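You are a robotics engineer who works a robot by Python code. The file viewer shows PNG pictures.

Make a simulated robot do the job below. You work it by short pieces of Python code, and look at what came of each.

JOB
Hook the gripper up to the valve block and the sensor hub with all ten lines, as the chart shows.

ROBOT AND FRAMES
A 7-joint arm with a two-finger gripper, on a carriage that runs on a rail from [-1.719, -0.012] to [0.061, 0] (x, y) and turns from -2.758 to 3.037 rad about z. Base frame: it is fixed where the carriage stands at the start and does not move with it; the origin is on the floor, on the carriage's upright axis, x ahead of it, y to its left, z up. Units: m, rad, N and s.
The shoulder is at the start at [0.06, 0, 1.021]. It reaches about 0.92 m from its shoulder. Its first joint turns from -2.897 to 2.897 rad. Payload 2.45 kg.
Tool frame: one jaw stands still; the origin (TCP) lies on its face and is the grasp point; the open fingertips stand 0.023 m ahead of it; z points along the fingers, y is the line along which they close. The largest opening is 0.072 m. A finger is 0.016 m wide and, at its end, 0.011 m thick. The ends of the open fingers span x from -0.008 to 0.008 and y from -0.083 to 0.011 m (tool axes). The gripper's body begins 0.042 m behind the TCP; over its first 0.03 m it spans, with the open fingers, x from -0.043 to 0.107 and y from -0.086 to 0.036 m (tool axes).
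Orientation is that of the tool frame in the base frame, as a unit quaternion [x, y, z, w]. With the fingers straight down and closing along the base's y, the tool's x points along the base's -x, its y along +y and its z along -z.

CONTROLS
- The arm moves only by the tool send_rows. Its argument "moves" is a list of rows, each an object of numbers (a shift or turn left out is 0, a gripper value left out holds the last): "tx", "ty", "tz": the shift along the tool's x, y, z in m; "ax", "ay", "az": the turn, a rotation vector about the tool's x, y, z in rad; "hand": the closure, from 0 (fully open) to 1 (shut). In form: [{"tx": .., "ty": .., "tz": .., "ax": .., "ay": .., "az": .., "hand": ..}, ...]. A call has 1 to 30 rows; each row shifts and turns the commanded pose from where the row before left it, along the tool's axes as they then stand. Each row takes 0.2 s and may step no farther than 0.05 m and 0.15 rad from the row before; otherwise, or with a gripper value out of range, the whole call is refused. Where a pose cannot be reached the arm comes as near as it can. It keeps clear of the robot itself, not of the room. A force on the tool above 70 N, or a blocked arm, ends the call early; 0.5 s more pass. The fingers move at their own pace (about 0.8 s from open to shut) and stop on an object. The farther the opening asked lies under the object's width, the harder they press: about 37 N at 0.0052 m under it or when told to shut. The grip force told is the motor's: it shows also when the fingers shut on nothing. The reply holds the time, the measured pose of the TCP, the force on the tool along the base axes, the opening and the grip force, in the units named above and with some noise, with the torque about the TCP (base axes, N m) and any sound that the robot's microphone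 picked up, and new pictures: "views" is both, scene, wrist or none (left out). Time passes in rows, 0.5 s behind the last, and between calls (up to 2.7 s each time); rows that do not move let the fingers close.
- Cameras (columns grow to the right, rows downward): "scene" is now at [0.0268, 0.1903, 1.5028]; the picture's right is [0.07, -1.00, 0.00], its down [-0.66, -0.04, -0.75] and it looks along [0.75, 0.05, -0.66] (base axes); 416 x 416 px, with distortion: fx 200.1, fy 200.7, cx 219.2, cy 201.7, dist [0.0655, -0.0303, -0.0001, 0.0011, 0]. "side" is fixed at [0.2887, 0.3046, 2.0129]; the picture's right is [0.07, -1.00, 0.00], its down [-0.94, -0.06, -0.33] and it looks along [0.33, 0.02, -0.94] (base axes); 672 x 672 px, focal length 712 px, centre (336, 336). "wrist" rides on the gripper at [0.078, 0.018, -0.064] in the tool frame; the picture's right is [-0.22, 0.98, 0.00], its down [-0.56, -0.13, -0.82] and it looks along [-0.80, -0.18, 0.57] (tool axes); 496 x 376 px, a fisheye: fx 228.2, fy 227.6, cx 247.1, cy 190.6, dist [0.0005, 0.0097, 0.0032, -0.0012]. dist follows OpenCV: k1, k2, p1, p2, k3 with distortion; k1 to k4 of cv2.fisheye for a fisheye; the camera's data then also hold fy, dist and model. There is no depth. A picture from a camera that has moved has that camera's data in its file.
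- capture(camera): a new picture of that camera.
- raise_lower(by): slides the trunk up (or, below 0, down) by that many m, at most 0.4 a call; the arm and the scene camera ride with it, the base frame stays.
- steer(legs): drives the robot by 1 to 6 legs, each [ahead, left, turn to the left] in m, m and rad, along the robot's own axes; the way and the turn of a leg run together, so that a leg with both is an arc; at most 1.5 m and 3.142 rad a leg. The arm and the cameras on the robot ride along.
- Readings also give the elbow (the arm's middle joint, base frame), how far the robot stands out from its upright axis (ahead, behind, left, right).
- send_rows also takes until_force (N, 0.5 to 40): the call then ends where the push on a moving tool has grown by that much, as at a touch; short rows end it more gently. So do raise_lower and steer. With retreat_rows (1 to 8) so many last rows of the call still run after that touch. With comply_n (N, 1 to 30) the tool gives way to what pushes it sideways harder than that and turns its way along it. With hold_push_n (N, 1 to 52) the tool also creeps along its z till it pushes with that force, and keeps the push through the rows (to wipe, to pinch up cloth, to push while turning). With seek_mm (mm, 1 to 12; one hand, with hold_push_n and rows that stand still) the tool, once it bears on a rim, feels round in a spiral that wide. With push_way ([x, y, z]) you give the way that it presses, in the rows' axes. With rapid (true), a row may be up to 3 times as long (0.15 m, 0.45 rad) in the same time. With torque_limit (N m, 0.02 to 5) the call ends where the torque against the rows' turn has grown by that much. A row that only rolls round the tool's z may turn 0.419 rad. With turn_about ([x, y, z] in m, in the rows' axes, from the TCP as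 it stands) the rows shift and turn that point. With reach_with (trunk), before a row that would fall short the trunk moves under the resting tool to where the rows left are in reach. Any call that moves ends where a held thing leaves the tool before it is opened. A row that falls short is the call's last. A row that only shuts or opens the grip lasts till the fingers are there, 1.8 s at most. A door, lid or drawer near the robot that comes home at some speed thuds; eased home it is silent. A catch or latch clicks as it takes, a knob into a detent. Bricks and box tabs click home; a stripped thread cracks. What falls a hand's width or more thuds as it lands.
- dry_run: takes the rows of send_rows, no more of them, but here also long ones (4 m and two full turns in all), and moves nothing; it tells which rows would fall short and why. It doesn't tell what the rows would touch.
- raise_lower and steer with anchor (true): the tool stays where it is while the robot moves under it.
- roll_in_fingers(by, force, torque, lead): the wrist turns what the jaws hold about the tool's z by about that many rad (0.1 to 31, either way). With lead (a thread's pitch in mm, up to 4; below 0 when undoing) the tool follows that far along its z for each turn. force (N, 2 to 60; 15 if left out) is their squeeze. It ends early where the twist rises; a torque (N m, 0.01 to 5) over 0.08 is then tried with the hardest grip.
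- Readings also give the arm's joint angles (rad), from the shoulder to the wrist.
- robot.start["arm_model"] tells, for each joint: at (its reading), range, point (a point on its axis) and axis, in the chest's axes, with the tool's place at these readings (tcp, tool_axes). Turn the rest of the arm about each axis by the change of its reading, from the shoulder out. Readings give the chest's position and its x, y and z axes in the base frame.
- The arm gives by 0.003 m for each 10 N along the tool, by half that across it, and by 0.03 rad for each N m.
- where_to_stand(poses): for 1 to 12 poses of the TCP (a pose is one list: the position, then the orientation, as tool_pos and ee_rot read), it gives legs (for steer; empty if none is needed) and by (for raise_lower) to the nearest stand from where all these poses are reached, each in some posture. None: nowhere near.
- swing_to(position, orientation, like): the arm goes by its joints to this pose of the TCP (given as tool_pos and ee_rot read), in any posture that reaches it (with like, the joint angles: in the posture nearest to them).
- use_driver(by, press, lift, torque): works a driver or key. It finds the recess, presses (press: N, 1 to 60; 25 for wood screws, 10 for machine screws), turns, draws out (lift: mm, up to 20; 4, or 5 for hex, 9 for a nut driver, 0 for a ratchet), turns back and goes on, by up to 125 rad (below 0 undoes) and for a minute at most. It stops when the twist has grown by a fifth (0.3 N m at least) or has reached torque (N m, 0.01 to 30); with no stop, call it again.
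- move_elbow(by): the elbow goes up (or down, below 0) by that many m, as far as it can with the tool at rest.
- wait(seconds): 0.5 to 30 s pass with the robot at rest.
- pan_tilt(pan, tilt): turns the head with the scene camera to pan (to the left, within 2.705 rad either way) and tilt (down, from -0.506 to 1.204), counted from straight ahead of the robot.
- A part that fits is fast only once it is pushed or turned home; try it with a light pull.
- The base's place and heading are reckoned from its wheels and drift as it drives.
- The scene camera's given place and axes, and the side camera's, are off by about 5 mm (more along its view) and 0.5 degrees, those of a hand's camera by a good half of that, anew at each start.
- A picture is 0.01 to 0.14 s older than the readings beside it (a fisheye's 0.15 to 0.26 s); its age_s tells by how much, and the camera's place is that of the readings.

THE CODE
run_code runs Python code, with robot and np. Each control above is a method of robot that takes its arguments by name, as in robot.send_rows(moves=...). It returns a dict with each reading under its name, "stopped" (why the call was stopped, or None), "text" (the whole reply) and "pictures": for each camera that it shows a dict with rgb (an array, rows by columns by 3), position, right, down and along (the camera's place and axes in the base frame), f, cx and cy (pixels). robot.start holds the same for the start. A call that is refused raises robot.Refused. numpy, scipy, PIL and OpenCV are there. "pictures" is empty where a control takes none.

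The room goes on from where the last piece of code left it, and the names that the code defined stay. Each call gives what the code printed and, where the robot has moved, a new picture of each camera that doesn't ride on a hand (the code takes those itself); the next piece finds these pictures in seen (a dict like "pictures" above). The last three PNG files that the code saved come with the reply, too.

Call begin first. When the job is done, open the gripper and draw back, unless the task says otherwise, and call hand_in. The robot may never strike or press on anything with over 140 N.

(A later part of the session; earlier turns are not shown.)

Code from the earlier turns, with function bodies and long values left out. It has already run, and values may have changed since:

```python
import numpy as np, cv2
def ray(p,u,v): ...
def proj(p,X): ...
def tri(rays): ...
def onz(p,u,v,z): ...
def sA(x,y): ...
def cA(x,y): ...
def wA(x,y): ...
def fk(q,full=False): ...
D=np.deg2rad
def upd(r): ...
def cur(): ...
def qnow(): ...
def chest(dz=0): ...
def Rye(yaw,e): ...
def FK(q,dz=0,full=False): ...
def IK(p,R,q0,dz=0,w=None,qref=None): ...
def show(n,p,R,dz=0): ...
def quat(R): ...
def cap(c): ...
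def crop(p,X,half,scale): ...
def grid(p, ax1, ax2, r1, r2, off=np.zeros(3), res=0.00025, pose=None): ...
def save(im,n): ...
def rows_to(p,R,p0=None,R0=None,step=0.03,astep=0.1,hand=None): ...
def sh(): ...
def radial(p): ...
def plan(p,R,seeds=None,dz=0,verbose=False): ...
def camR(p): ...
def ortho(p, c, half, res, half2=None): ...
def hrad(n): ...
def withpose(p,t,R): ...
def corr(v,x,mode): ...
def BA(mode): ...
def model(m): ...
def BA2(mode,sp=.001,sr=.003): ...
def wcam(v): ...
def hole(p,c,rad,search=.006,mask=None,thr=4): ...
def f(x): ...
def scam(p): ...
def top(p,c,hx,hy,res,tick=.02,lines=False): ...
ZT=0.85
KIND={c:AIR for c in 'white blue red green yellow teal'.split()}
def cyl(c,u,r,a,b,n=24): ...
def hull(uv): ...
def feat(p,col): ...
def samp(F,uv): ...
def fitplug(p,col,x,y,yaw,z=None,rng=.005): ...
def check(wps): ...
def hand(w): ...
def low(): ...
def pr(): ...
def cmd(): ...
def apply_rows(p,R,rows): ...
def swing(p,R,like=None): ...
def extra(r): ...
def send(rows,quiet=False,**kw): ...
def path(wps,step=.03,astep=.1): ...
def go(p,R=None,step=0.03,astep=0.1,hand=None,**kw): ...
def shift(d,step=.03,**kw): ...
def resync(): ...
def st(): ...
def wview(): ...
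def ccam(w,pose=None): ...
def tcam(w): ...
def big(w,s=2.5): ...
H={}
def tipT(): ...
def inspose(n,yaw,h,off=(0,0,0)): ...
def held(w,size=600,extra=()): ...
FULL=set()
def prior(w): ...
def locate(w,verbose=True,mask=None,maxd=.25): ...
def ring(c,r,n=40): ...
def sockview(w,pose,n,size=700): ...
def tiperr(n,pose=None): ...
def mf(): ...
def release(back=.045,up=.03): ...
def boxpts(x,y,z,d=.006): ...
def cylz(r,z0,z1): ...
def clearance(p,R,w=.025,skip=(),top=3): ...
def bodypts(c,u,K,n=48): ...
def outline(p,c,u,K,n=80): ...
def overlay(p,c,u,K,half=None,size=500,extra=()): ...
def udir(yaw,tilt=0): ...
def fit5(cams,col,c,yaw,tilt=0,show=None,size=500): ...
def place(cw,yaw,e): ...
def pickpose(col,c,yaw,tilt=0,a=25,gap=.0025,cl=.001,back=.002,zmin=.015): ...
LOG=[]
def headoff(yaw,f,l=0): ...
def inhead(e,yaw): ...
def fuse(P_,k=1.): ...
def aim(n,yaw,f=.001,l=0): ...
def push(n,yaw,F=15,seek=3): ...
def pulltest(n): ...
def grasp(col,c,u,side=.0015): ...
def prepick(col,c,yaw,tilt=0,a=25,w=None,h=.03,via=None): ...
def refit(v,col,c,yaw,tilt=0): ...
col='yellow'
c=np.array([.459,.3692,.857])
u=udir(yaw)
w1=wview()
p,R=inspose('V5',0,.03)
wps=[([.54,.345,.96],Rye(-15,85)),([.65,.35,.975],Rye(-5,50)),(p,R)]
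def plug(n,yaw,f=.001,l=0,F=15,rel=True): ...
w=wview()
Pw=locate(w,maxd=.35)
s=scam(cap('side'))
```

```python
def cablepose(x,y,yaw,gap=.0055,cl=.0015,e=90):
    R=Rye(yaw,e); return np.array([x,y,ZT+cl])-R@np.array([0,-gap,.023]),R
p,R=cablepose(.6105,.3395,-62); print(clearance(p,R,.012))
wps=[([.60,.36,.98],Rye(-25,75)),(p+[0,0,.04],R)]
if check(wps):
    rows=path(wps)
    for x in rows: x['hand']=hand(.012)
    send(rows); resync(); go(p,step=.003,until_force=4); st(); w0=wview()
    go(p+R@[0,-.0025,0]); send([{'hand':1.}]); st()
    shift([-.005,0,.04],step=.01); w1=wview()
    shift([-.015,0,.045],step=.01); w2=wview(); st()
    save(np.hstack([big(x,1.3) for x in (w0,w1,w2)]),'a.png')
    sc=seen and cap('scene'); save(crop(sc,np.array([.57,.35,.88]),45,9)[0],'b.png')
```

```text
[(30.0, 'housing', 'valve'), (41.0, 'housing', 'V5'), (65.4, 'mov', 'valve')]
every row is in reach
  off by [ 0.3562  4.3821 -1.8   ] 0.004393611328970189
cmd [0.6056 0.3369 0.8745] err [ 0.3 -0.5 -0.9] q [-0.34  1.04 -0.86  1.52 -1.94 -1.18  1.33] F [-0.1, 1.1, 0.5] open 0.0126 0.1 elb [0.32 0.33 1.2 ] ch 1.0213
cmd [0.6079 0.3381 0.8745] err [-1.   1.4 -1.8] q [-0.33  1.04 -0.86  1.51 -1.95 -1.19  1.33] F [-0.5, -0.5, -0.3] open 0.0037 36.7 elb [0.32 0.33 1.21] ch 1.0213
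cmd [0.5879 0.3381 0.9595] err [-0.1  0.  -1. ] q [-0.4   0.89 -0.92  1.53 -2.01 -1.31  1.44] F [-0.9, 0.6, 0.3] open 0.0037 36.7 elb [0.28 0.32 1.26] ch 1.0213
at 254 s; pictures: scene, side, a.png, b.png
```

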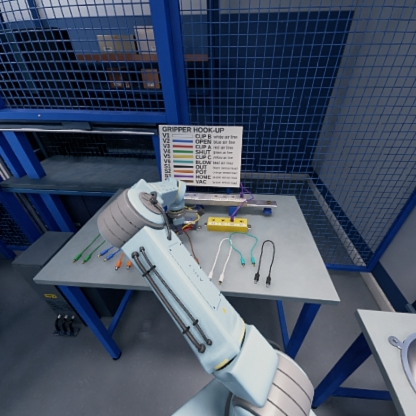

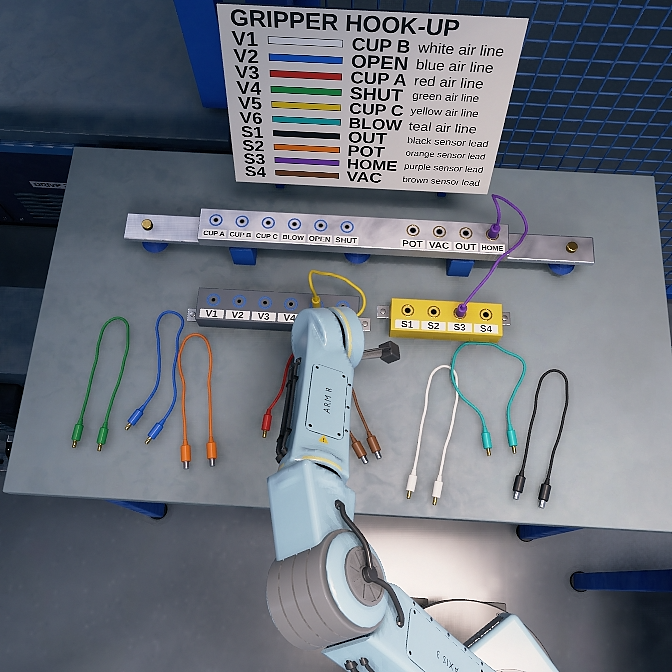

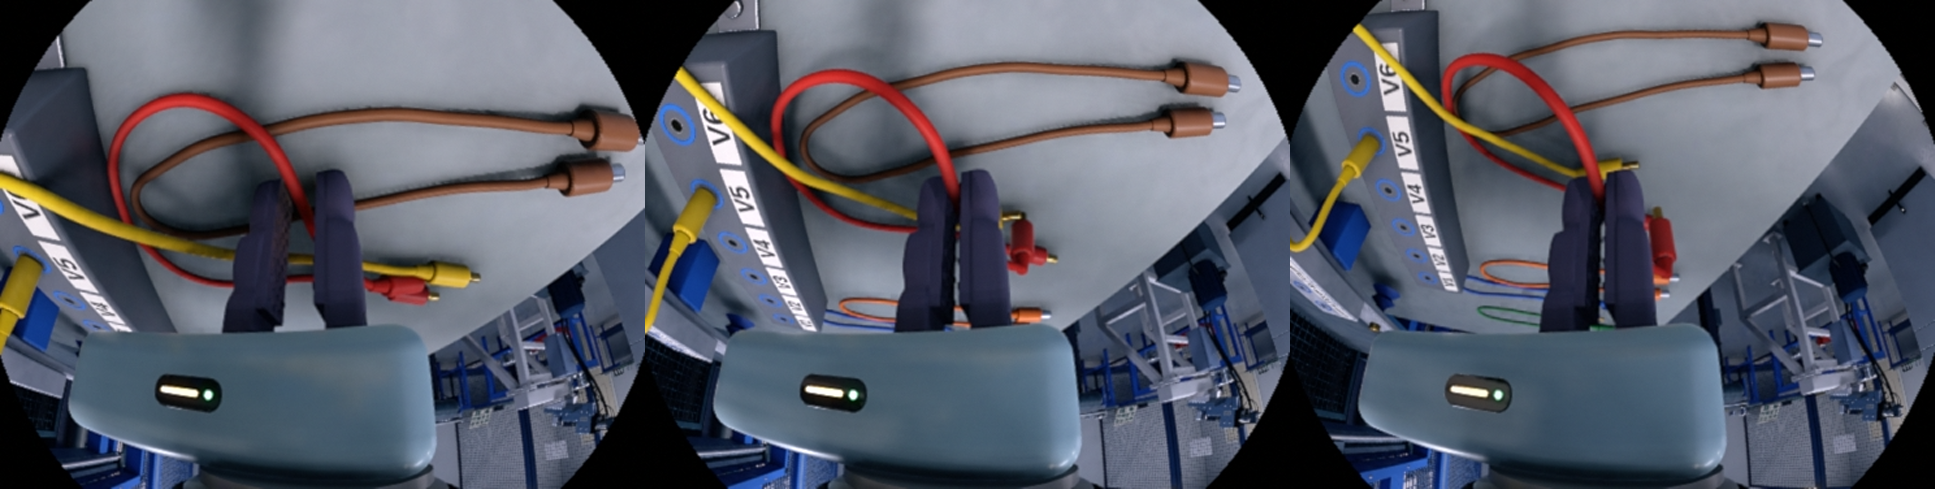

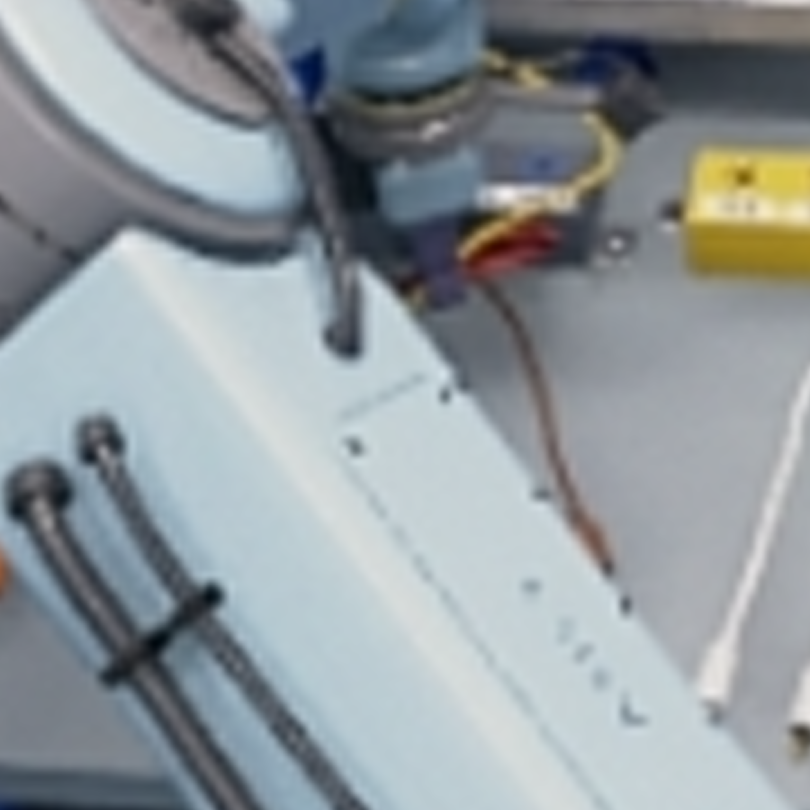

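```python
send(path([([.575,.315,.965],Rye(-30,90)),([.55,.315,.962],Rye(-5,90))],.01,.06)); w1=wview(); st()
s=scam(cap('side'))
save(big(w1,2.5),'a.png')
```

```text
cmd [0.55  0.315 0.962] err [ 0.1  1.3 -1.2] q [-0.4   0.75 -0.82  1.72 -2.18 -1.13  0.41] F [0.4, 0.3, -0.8] open 0.0037 37.0 elb [0.27 0.29 1.3 ] ch 1.0213
at 260 s; pictures: scene, side, a.png
```

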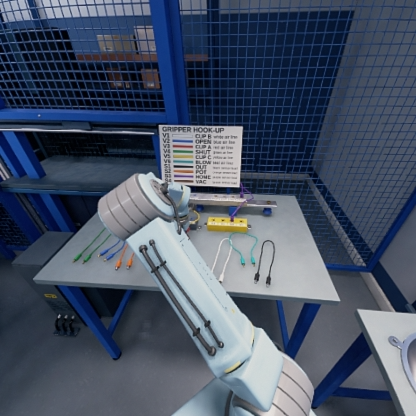

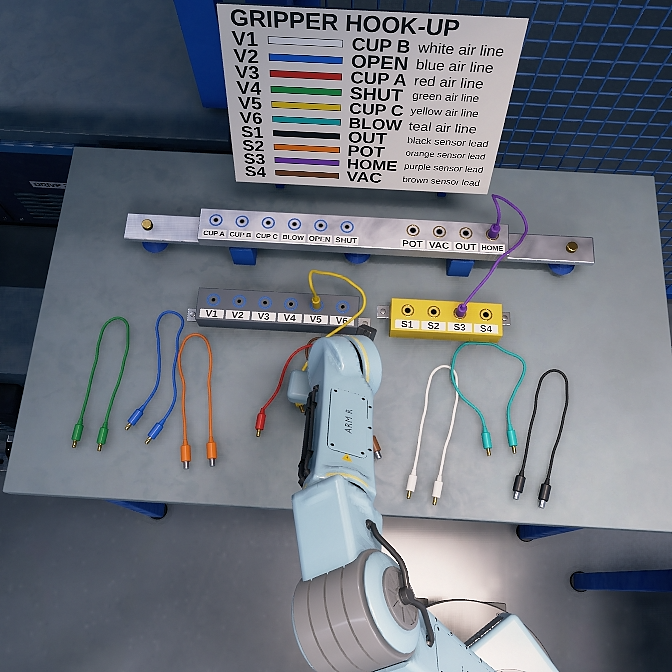

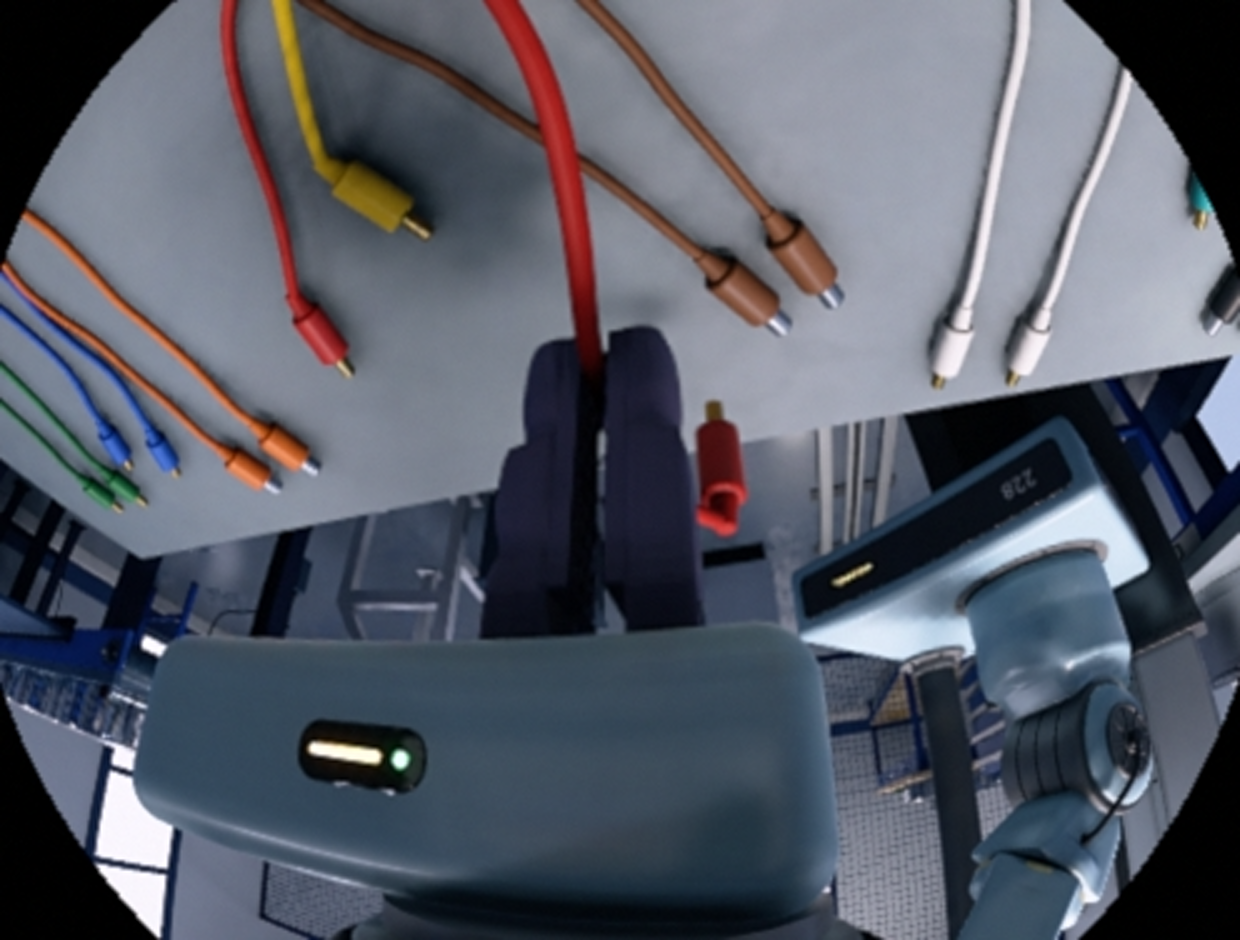

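```python
send(path([([.525,.332,.955],None),([.525,.332,.928],None),([.545,.331,.915],None),([.562,.330,.895],None),([.567,.329,.882],None)],.005),until_force=5); w1=wview(); st()
send([{'hand':hand(.014)}]); p,R=cmd(); go(p+R@[0,.003,0]); shift([0,0,.04],step=.01)
go([.56,.45,.97],Rye(20,50),hand=hand(.022)); w=wview(); Pw=prior(w); s=scam(cap('side')); st()
save(np.hstack([top(ccam(w,Pw),[.58,.36,.857],.13,.11,.0003,.02),top(s,[.58,.36,.857],.13,.11,.0003,.02)]),'a.png'); save(np.hstack([big(w1,1.8),big(w,1.8)]),'b.png')
```

```text
cmd [0.567 0.329 0.882] err [0.4 1.1 0. ] q [-0.34  0.9  -0.74  1.68 -2.1  -1.01  0.32] F [0.6, 0.2, -0.6] open 0.0037 37.2 elb [0.3  0.31 1.25] ch 1.0213
cmd [0.56 0.45 0.97] err [-0.4 -1.1 -1.1] q [-0.62  0.74 -0.71  1.81 -2.19 -0.17 -0.28] F [-0.5, -0.1, 0.4] open 0.0219 0.1 elb [0.2  0.31 1.3 ] ch 1.0213
at 272 s; pictures: scene, side, a.png, b.png
```

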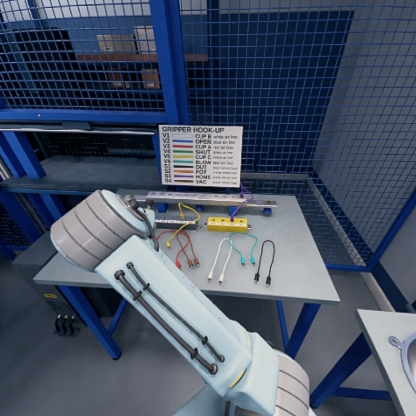

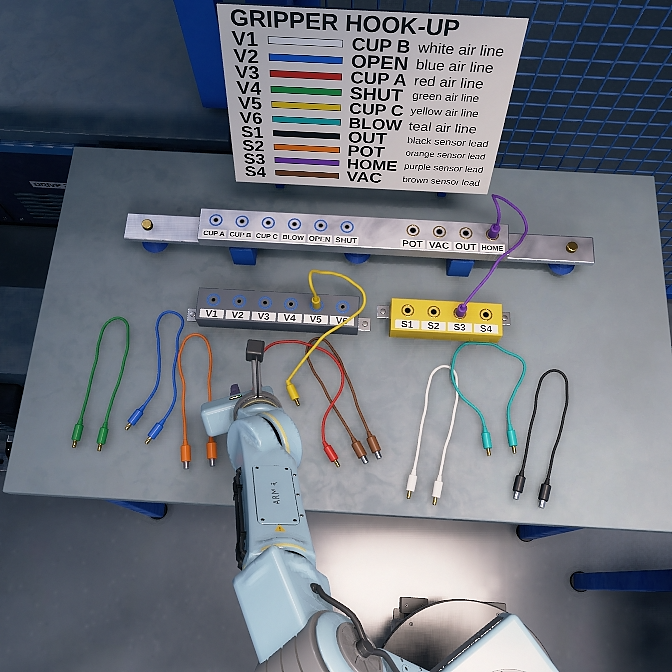

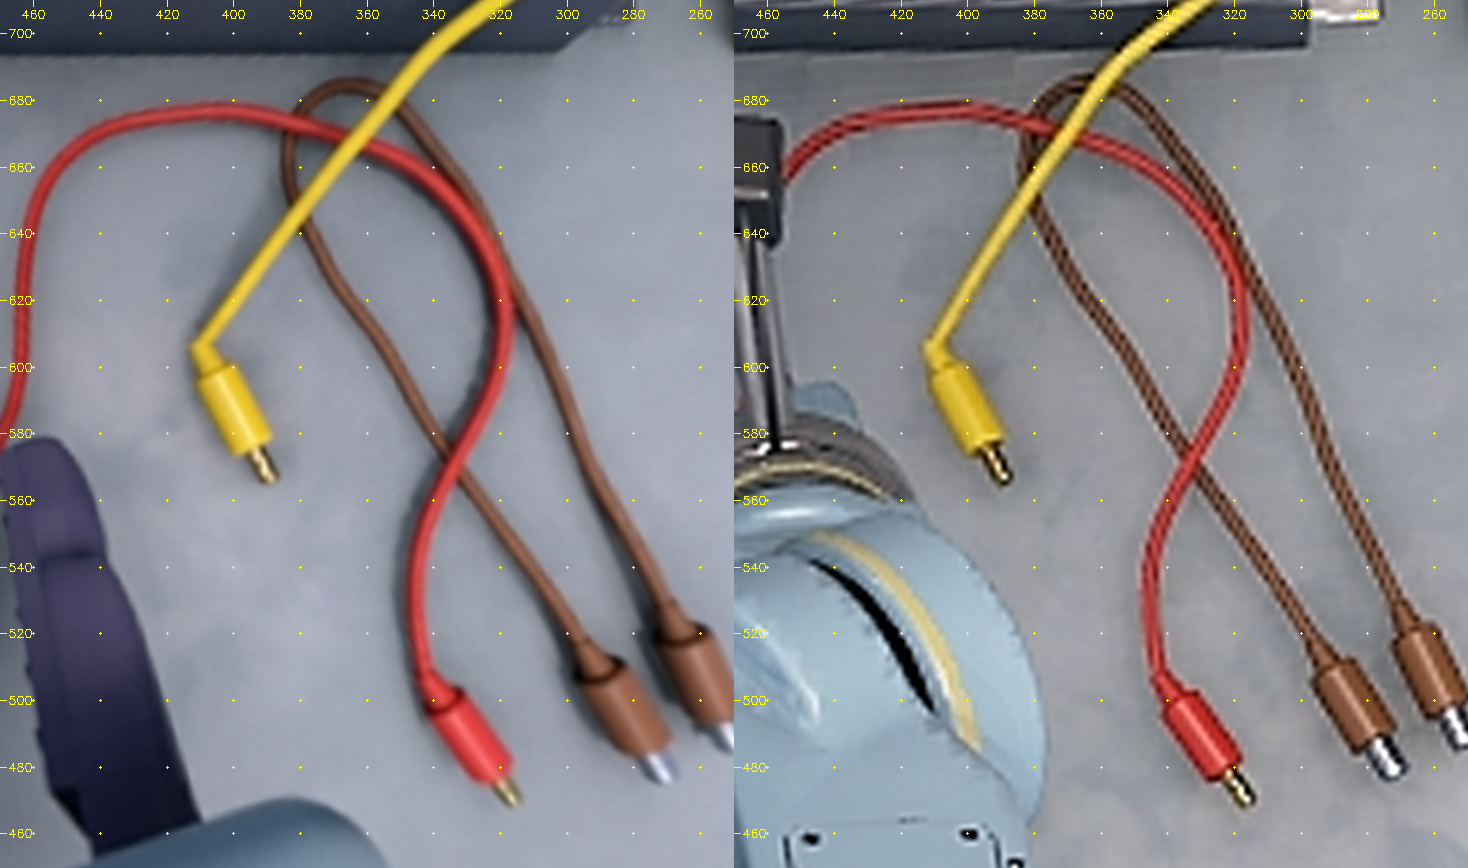

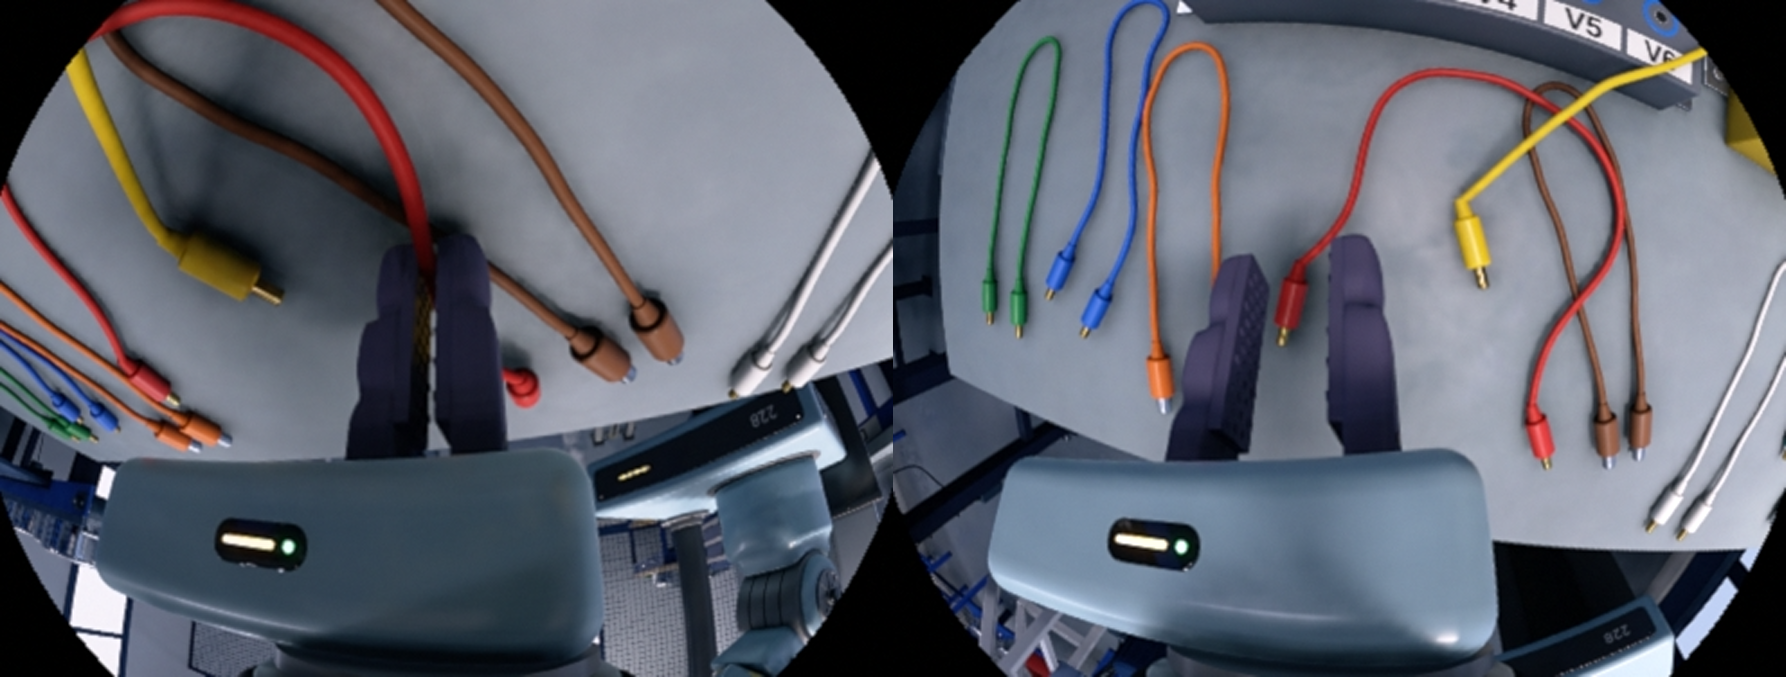

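```python
col='yellow'
c,yaw,tilt=fit5([ccam(w,Pw),s],col,np.array([.586,.400,.857]),28,show='a.png',size=600)
for a in (25,22,20,18): print(a,clearance(*pickpose(col,c,yaw,0,a=a)))
H.update(a=20,u=np.array([-np.cos(D(20)),0,np.sin(D(20))]),c=np.array([-.002,-.007,.02]))
for yw in (15,25,35,45):
    p,R=inspose('CUPC',yw,-.012); print(yw,clearance(p,R,.014),plan(p,R,seeds=[[0,1.1,-.5,1,-2.3,0.1,-.3]]))
```

```text
fit5 [0.5874 0.4004 0.8582] yaw 26.0 tilt -13.8 score 0.301
25 [(-2.7, 'cam', 'valve'), (37.3, 'cam', 'table'), (37.8, 'cam', 'V5')]
22 [(3.5, 'cam', 'valve'), (37.8, 'cam', 'V5'), (43.5, 'cam', 'table')]
20 [(7.5, 'cam', 'valve'), (37.8, 'cam', 'V5'), (47.5, 'cam', 'table')]
18 [(11.5, 'cam', 'valve'), (37.8, 'cam', 'V5'), (51.5, 'cam', 'table')]
15 [(6.3, 'fix', 'bar'), (6.3, 'mov', 'bar'), (24.3, 'housing', 'bar')] (array([-0.0926,  1.1448, -0.4904,  1.0284, -2.4124,  0.1738, -0.2902]), np.float64(3.360555449714206e-08), np.float64(3.0320795223385596e-07))
25 [(6.3, 'fix', 'bar'), (6.3, 'mov', 'bar'), (17.1, 'housing', 'bar')] (array([ 0.1638,  1.082 , -0.0008,  1.0643, -2.8623,  0.2762, -0.3786]), np.float64(1.4610571338201883e-06), np.float64(2.280323144452091e-05))
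35 [(6.3, 'fix', 'bar'), (6.3, 'mov', 'bar'), (8.3, 'motor', 'bar')] (array([ 0.463 ,  1.1561,  0.5848,  1.0507, -2.8623,  0.2461, -0.9346]), np.float64(2.9135101791372624e-06), np.float64(4.3489901317360675e-05))
45 [(-2.3, 'motor', 'bar'), (6.3, 'fix', 'bar'), (6.3, 'mov', 'bar')] (array([ 0.5754,  1.2453,  0.8247,  0.9858, -2.8623,  0.05  , -1.1311]), np.float64(2.1497801937909113e-06), np.float64(3.378447467254752e-05))
at 272 s; pictures: a.png
```

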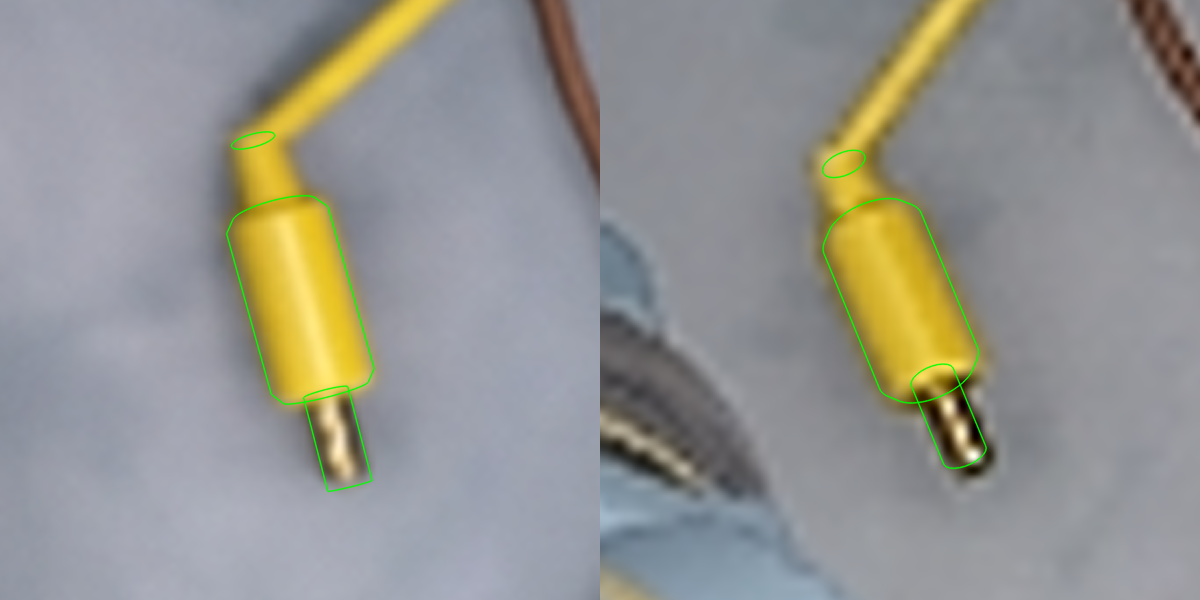

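```python
wt,Pt=w,Pw
c=np.array([.587,.4003,.857]); yaw=27
v=prepick(col,c,yaw,a=21,via=[([.56,.41,.99],Rye(25,85))])
c,yaw,tilt=fit5([ccam(wt,Pt),s,ccam(v)],col,c,yaw,show='a.png',size=600)
```

```text
clear [(5.5, 'cam', 'valve'), (39.8, 'cam', 'V5'), (45.5, 'cam', 'table')]
every row is in reach
cmd [0.5994 0.3959 0.9053] err [-0.6  0.3 -1. ] q [-0.16  1.1  -0.56  1.01 -2.08 -1.83  0.45] F [0.6, 0.5, 0.2] open 0.0219 0.1 elb [0.37 0.31 1.18] ch 1.0213
fit5 [0.5875 0.4004 0.858 ] yaw 28.1 tilt -6.5 score 0.287
at 276 s; pictures: scene, side, a.png
```

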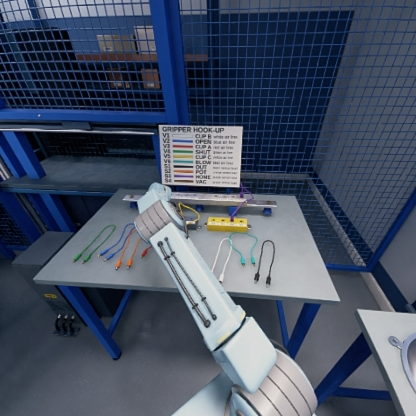

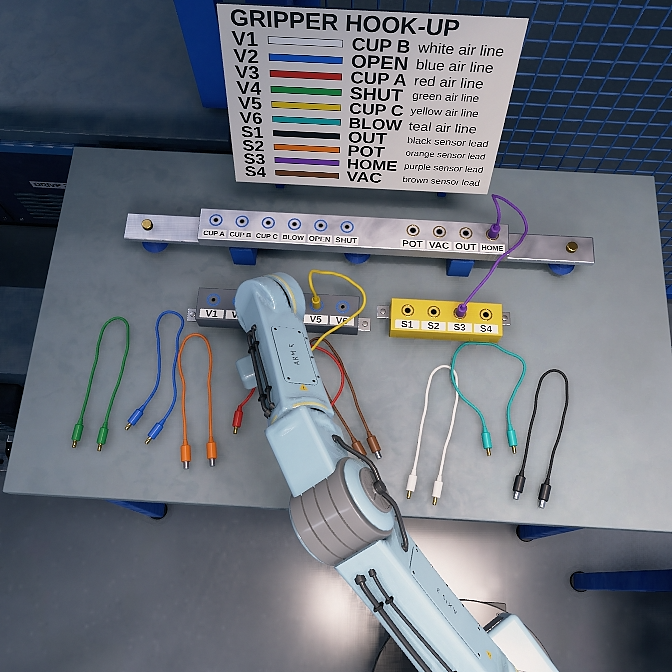

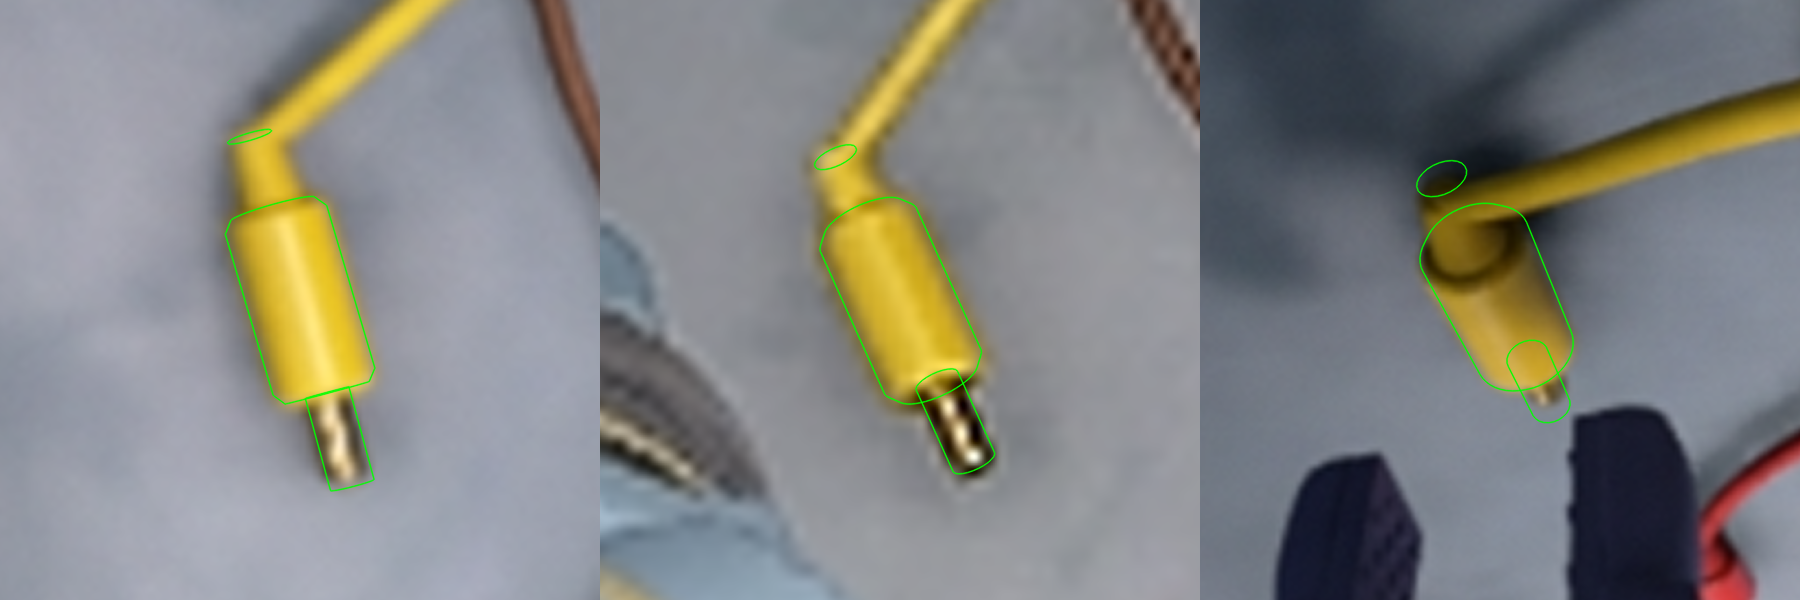

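```python
def hyp(v,col,c,yaw,ts=(0,8,17),size=600):
    K=KIND[col]
    return np.hstack([overlay(ccam(v),np.r_[c[:2],ZT+K['r']*np.cos(D(t))+.0115*abs(np.sin(D(t)))],udir(yaw,t),K,size=size) for t in ts])
save(hyp(v,col,c,28),'a.png')
```

```text
at 276 s; pictures: a.png
```

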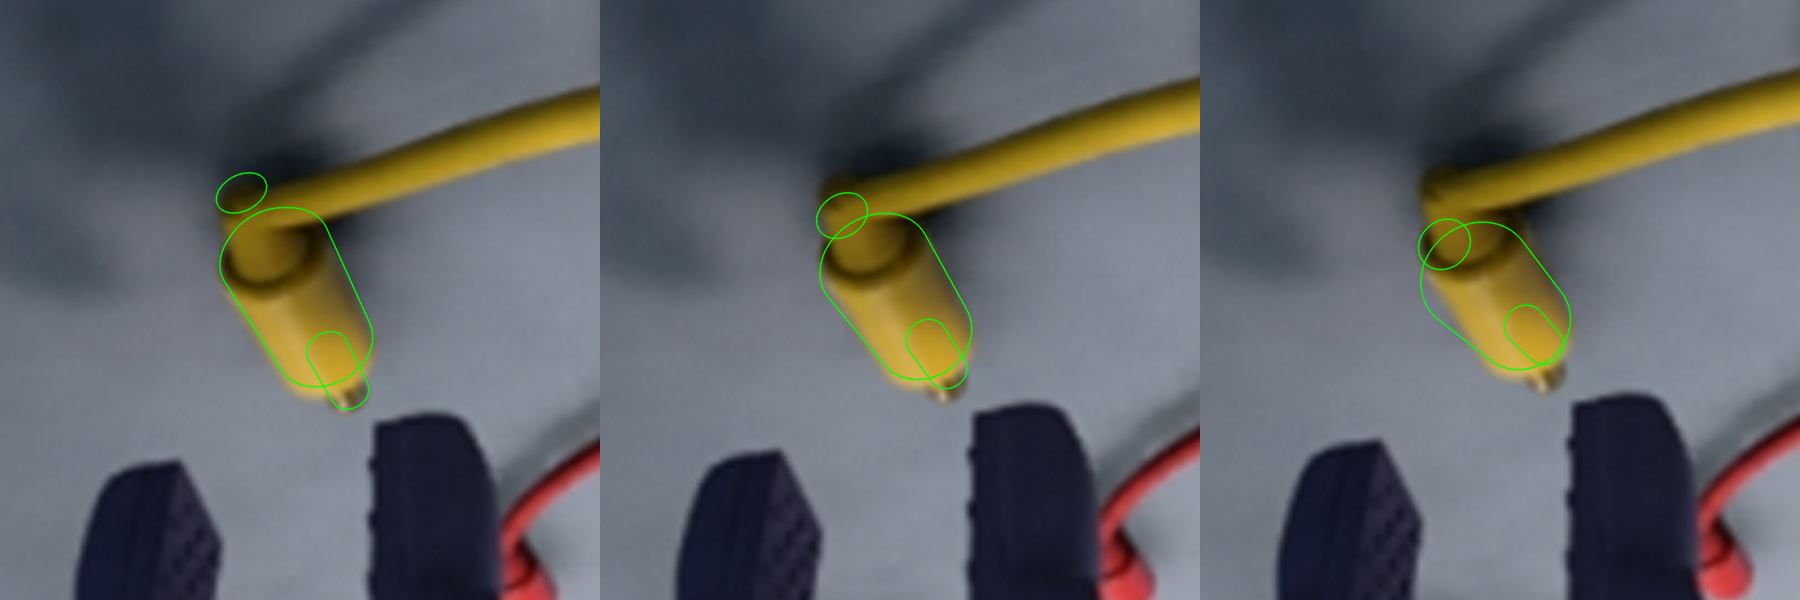

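```python
def dopick(col,c,yaw,tilt=0,a=25,lift=.03,gap=.0025,back=.002):
    p,R=pickpose(col,c,yaw,tilt,a=a,gap=gap,back=back); u=udir(yaw,tilt)
    go(p+[0,0,.018],R,step=.01,until_force=5); r=go(p,step=.003,until_force=4); st()
    if r['stopped']:
        d=cmd()[0][2]-p[2]; print('stopped high by',d)
        if d>.002: return None
        shift([0,0,.0004])
    w0=wview(); grasp(col,c,u,side=gap-.001); shift([0,0,lift],step=.01); w1=wview()
    save(np.hstack([overlay(ccam(w0),c,u,KIND[col],size=600),held(w1,600)]),'a.png'); return w1
c=np.array([.5865,.3999,.857])
if dopick(col,c,28,a=21):
    p,R=inspose('CUPC',15,.07)
    wps=[([.60,.37,1.0],Rye(20,85)),([.68,.33,1.09],Rye(12,50)),([.77,.35,1.13],Rye(10,30)),(p,R)]
    if check(wps):
        send(path(wps[:2],.02,.08)); w1=wview(); send(path(wps[2:3],.02,.08)); w2=wview(); send(path(wps[3:],.02,.08)); st(); w=wview(); P_=locate(w,maxd=.35)
        save(np.hstack([big(x,1.3) for x in (w1,w2,w)]),'b.png')
```

```text
cmd [0.5989 0.3958 0.8753] err [-0.2 -0.5  0.3] q [-0.16  1.15 -0.56  1.02 -2.08 -1.77  0.4 ] F [-0.1, 0.1, 0.7] open 0.0219 0.1 elb [0.37 0.31 1.16] ch 1.0213
open 0.0124 36.8 [-0.2, -0.7, 0.7]
held [-0.0019 -0.007   0.0204] 21.0
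every row is in reach
cmd [0.8362 0.447  1.054 ] err [-1.3 -0.  -0.6] q [-0.19  1.1  -0.78  0.98 -2.01 -0.11 -0.39] F [-0.2, -0.2, -0.3] open 0.0124 36.9 elb [0.36 0.31 1.18] ch 1.0214
locate ['S1', 'BLOW', 'OPEN', 'SHUT'] [0.04 0.09 0.08 0.1 ] true-cmd [-2.5 -0.4 -0.7] [-2.3  3.4 -1. ]
at 291 s; pictures: scene, side, a.png, b.png
```

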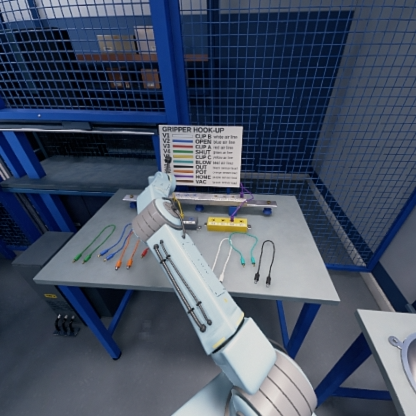

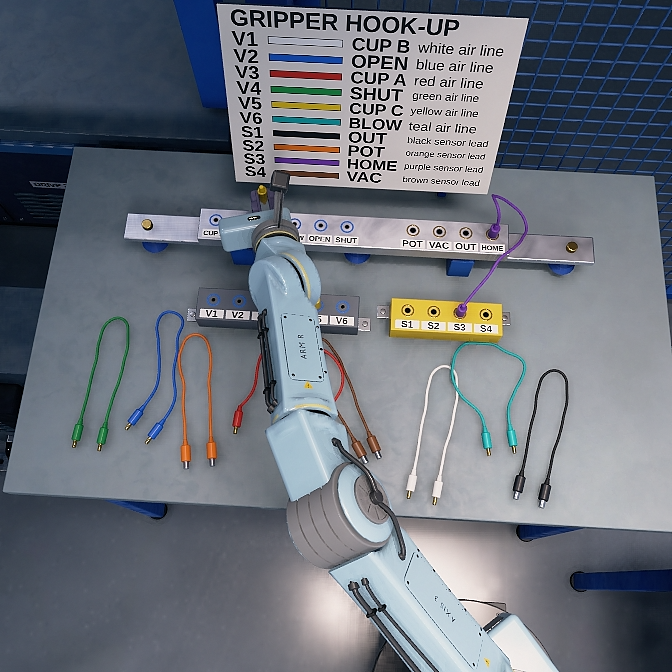

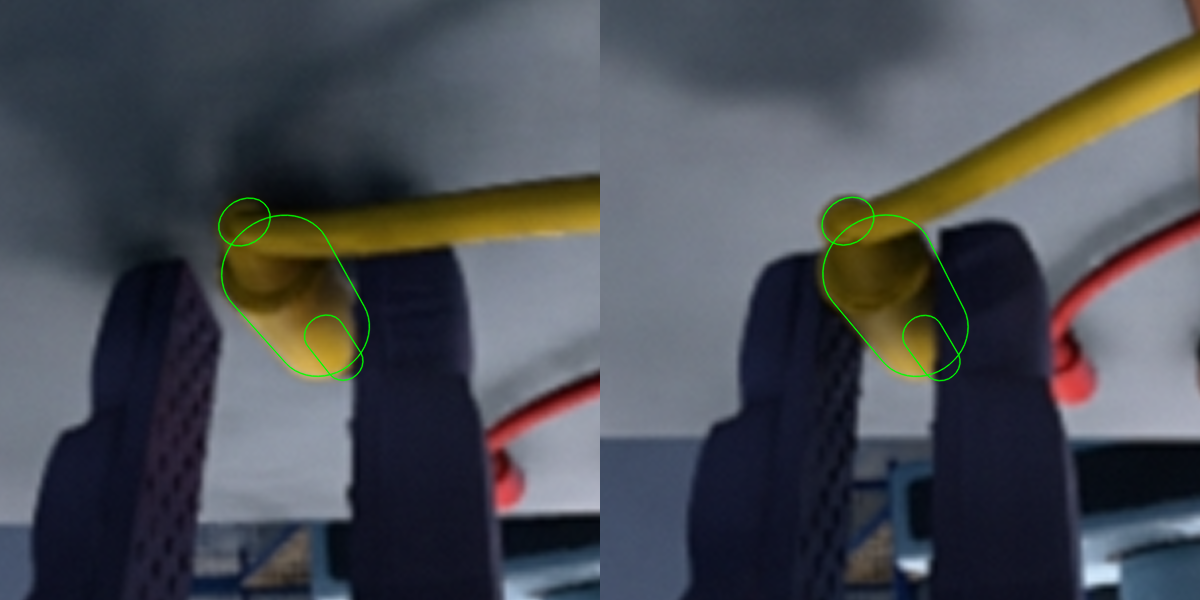

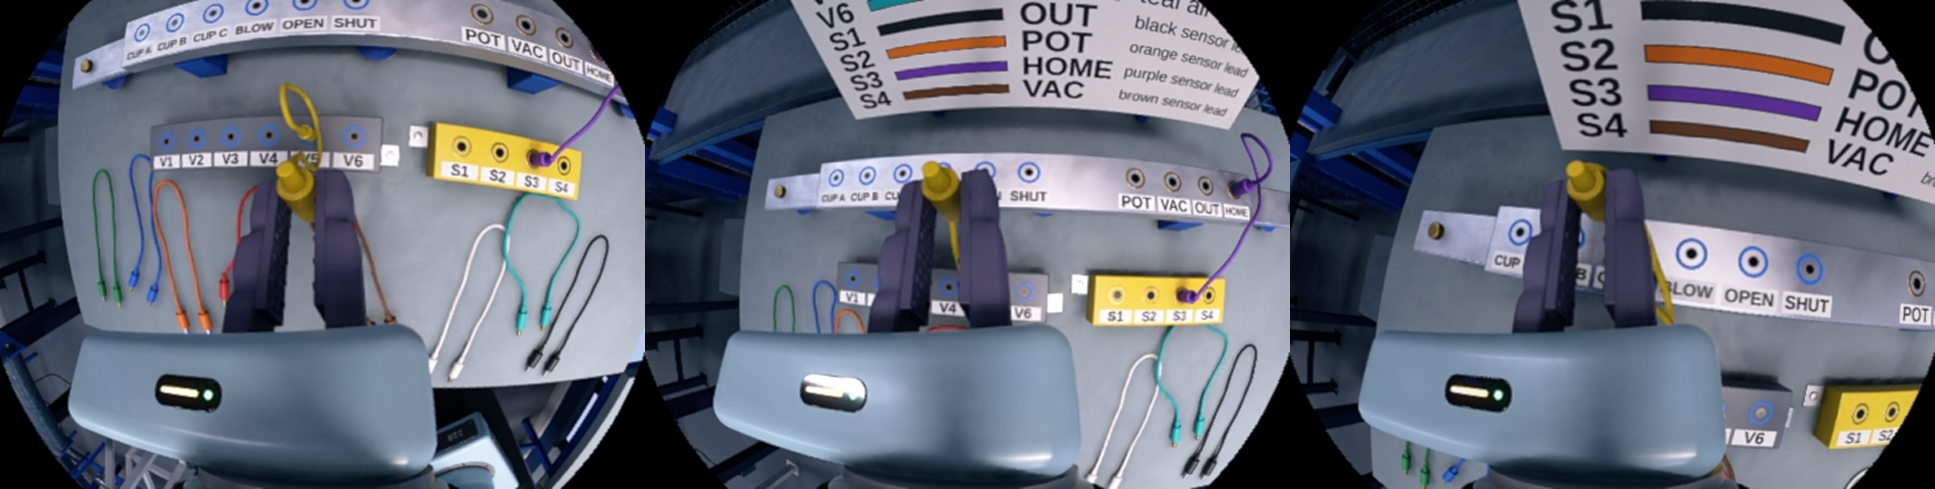

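```python
fuse(P_)
s=scam(cap('side')); a1=crop(s,cur()[0],40,9)[0]
go(*inspose('CUPC',15,.035),step=.008,until_force=4); w2=wview(); P2=locate(w2,maxd=.35); s=scam(cap('side')); a2=crop(s,cur()[0],40,9)[0]
save(np.hstack([a1,a2]),'a.png'); save(np.hstack([big(w,2),big(w2,2)]),'b.png')
```

```text
locate ['V6', 'CUPA', 'BLOW', 'OPEN', 'SHUT'] [0.22 0.08 0.04 0.21 0.07] true-cmd [0.9 0.3 1.4] [-1.9  3.4 -0.6]
at 293 s; pictures: scene, side, a.png, b.png
```

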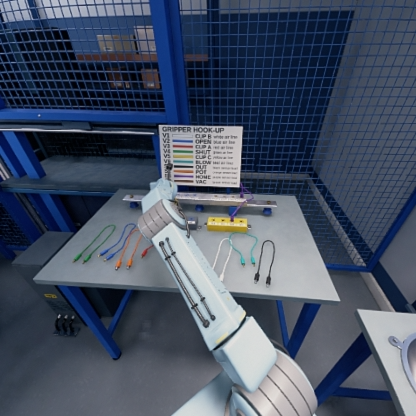

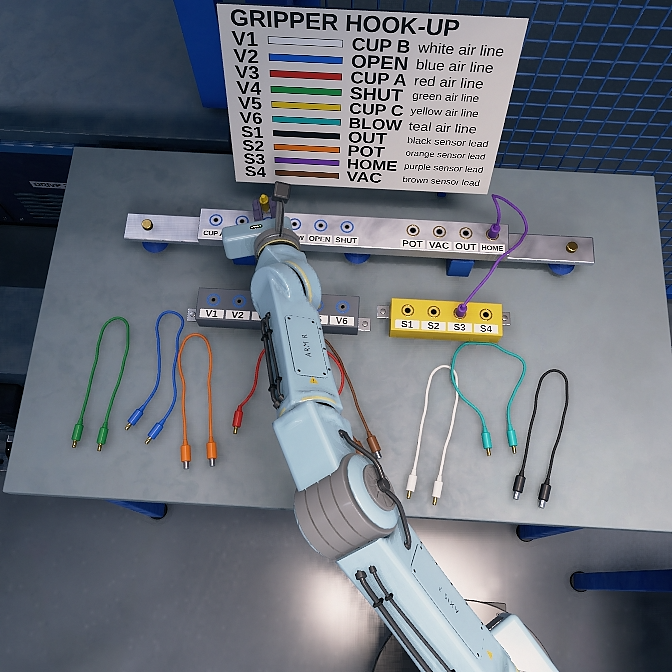

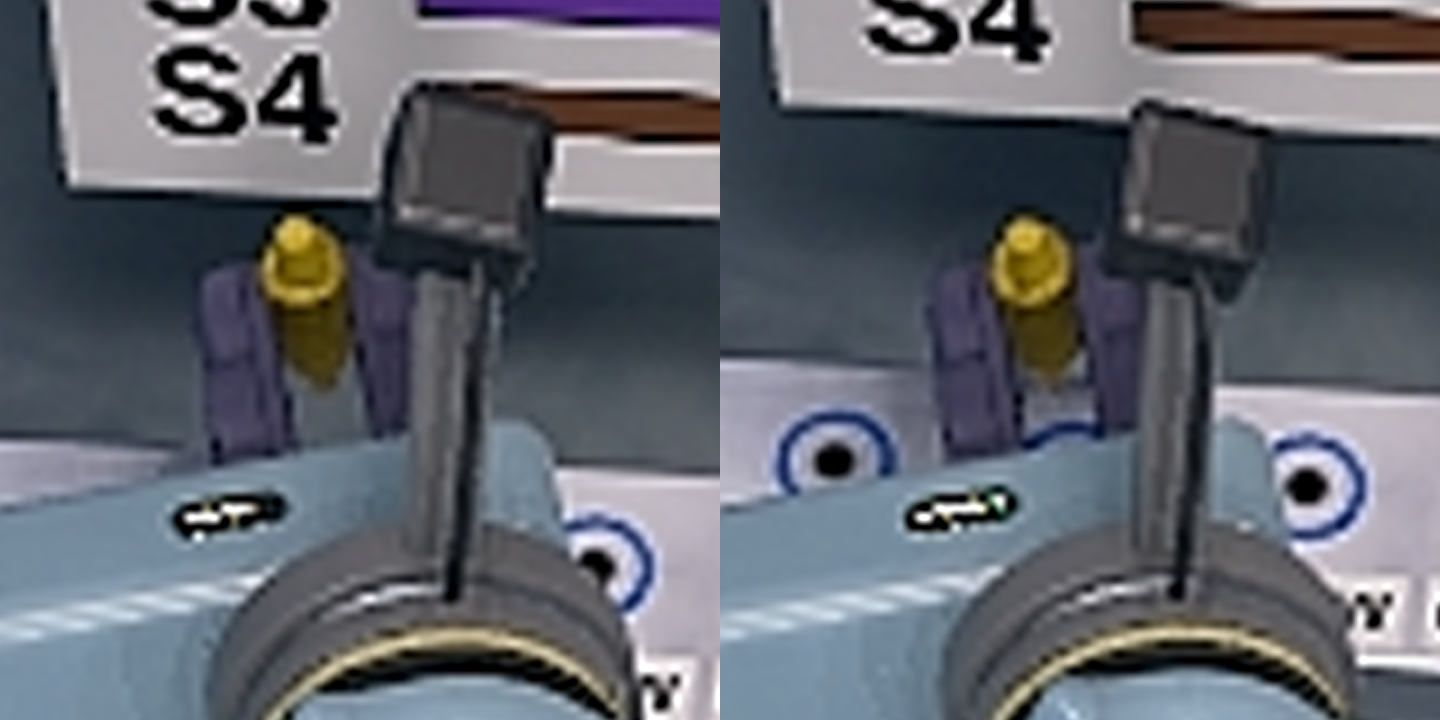

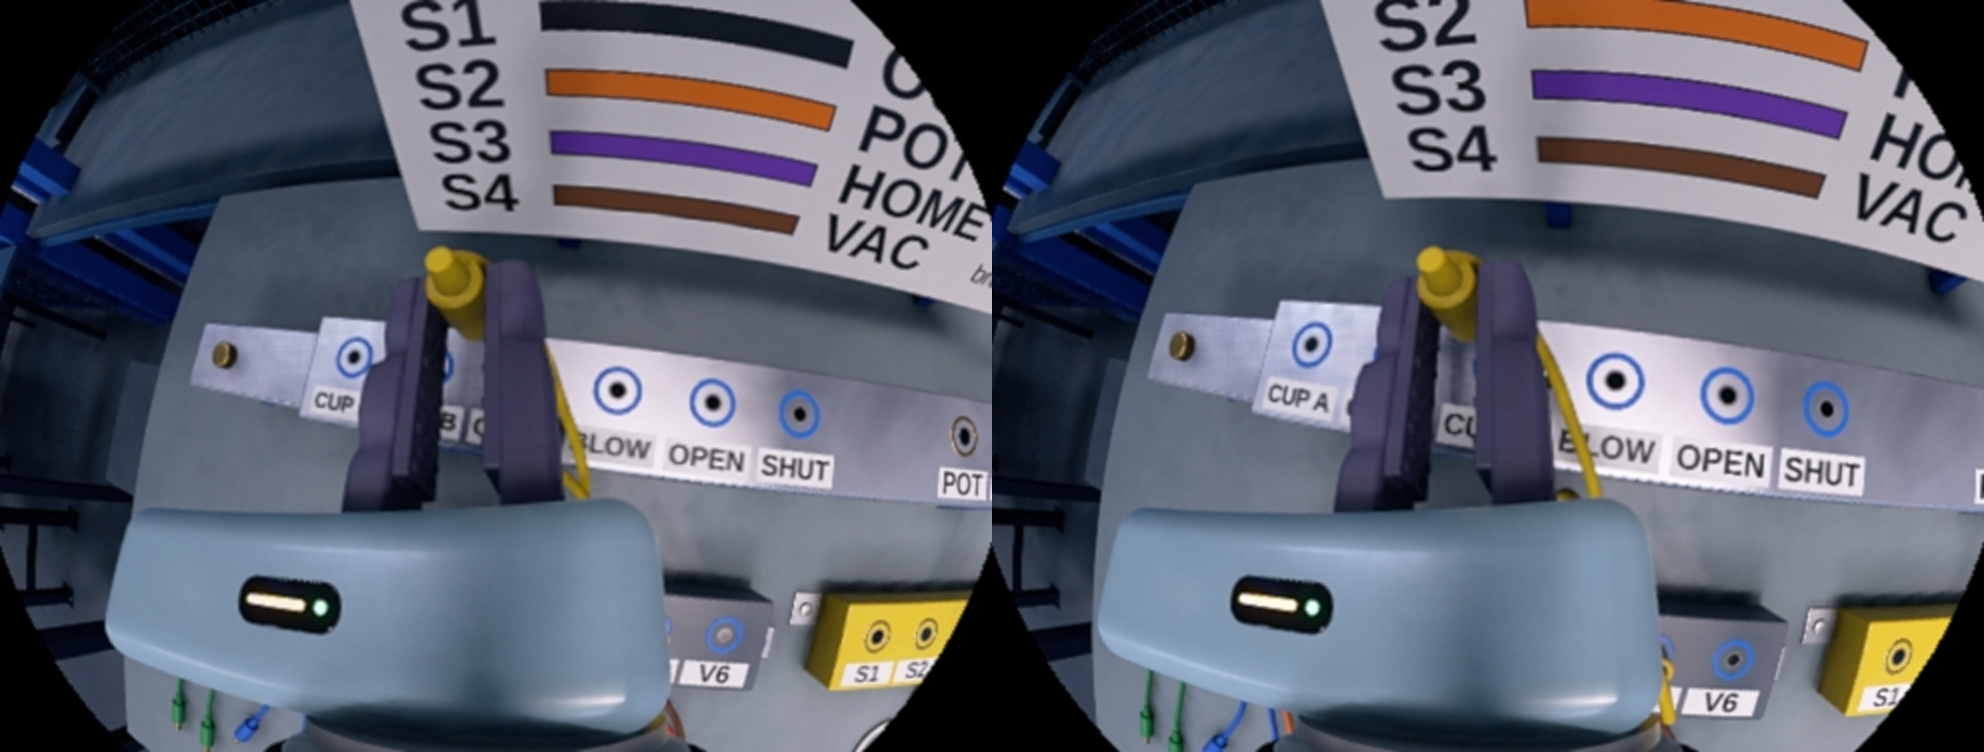

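```python
fuse(P2,.5)
ok=plug('CUPC',15,f=.0012,rel=False); w=wview(); save(big(w,2),'b.png')
```

```text
locate ['V6', 'CUPA', 'BLOW', 'OPEN', 'SHUT'] [0.07 0.04 0.09 0.27 0.07] true-cmd [1.6 0.5 0. ] [-1.  -5.5 -1. ]
locate ['V6', 'CUPA', 'BLOW', 'OPEN', 'SHUT'] [0.06 0.01 0.1  0.27 0.07] true-cmd [ 0.6  0.5 -0.1] [-0.8 -5.3 -0.9]
touch [ 0.8 -0.5 -7.9] [-0.6, 1.2, 1.6] stopped in row 17: the force on the tool
  > the tool went since the first touch: [-0.0005, 0.0008, -0.0053] | heard: snap | stopped in row 10: it sank and bears again, or is held from two sides; the commanded pose is now the measured one
seated [  0.5  -0.2 -12.8] [  1.2   0.4 -13.2] snap True
cmd [0.8369 0.4483 0.9708] err [0. 0. 0.] q [-0.08  1.14 -0.45  1.01 -2.21  0.18 -0.55] F [-1.9, -0.8, 0.5] open 0.0124 36.8 elb [0.39 0.29 1.16] ch 1.0242
pull [-2.62 -0.65  0.2 ] -> [-2.46 -0.43 -3.83] after 2 mm; tip z -13.2 -13.3 HOLDS
at 314 s; pictures: scene, side, a.png, b.png
```

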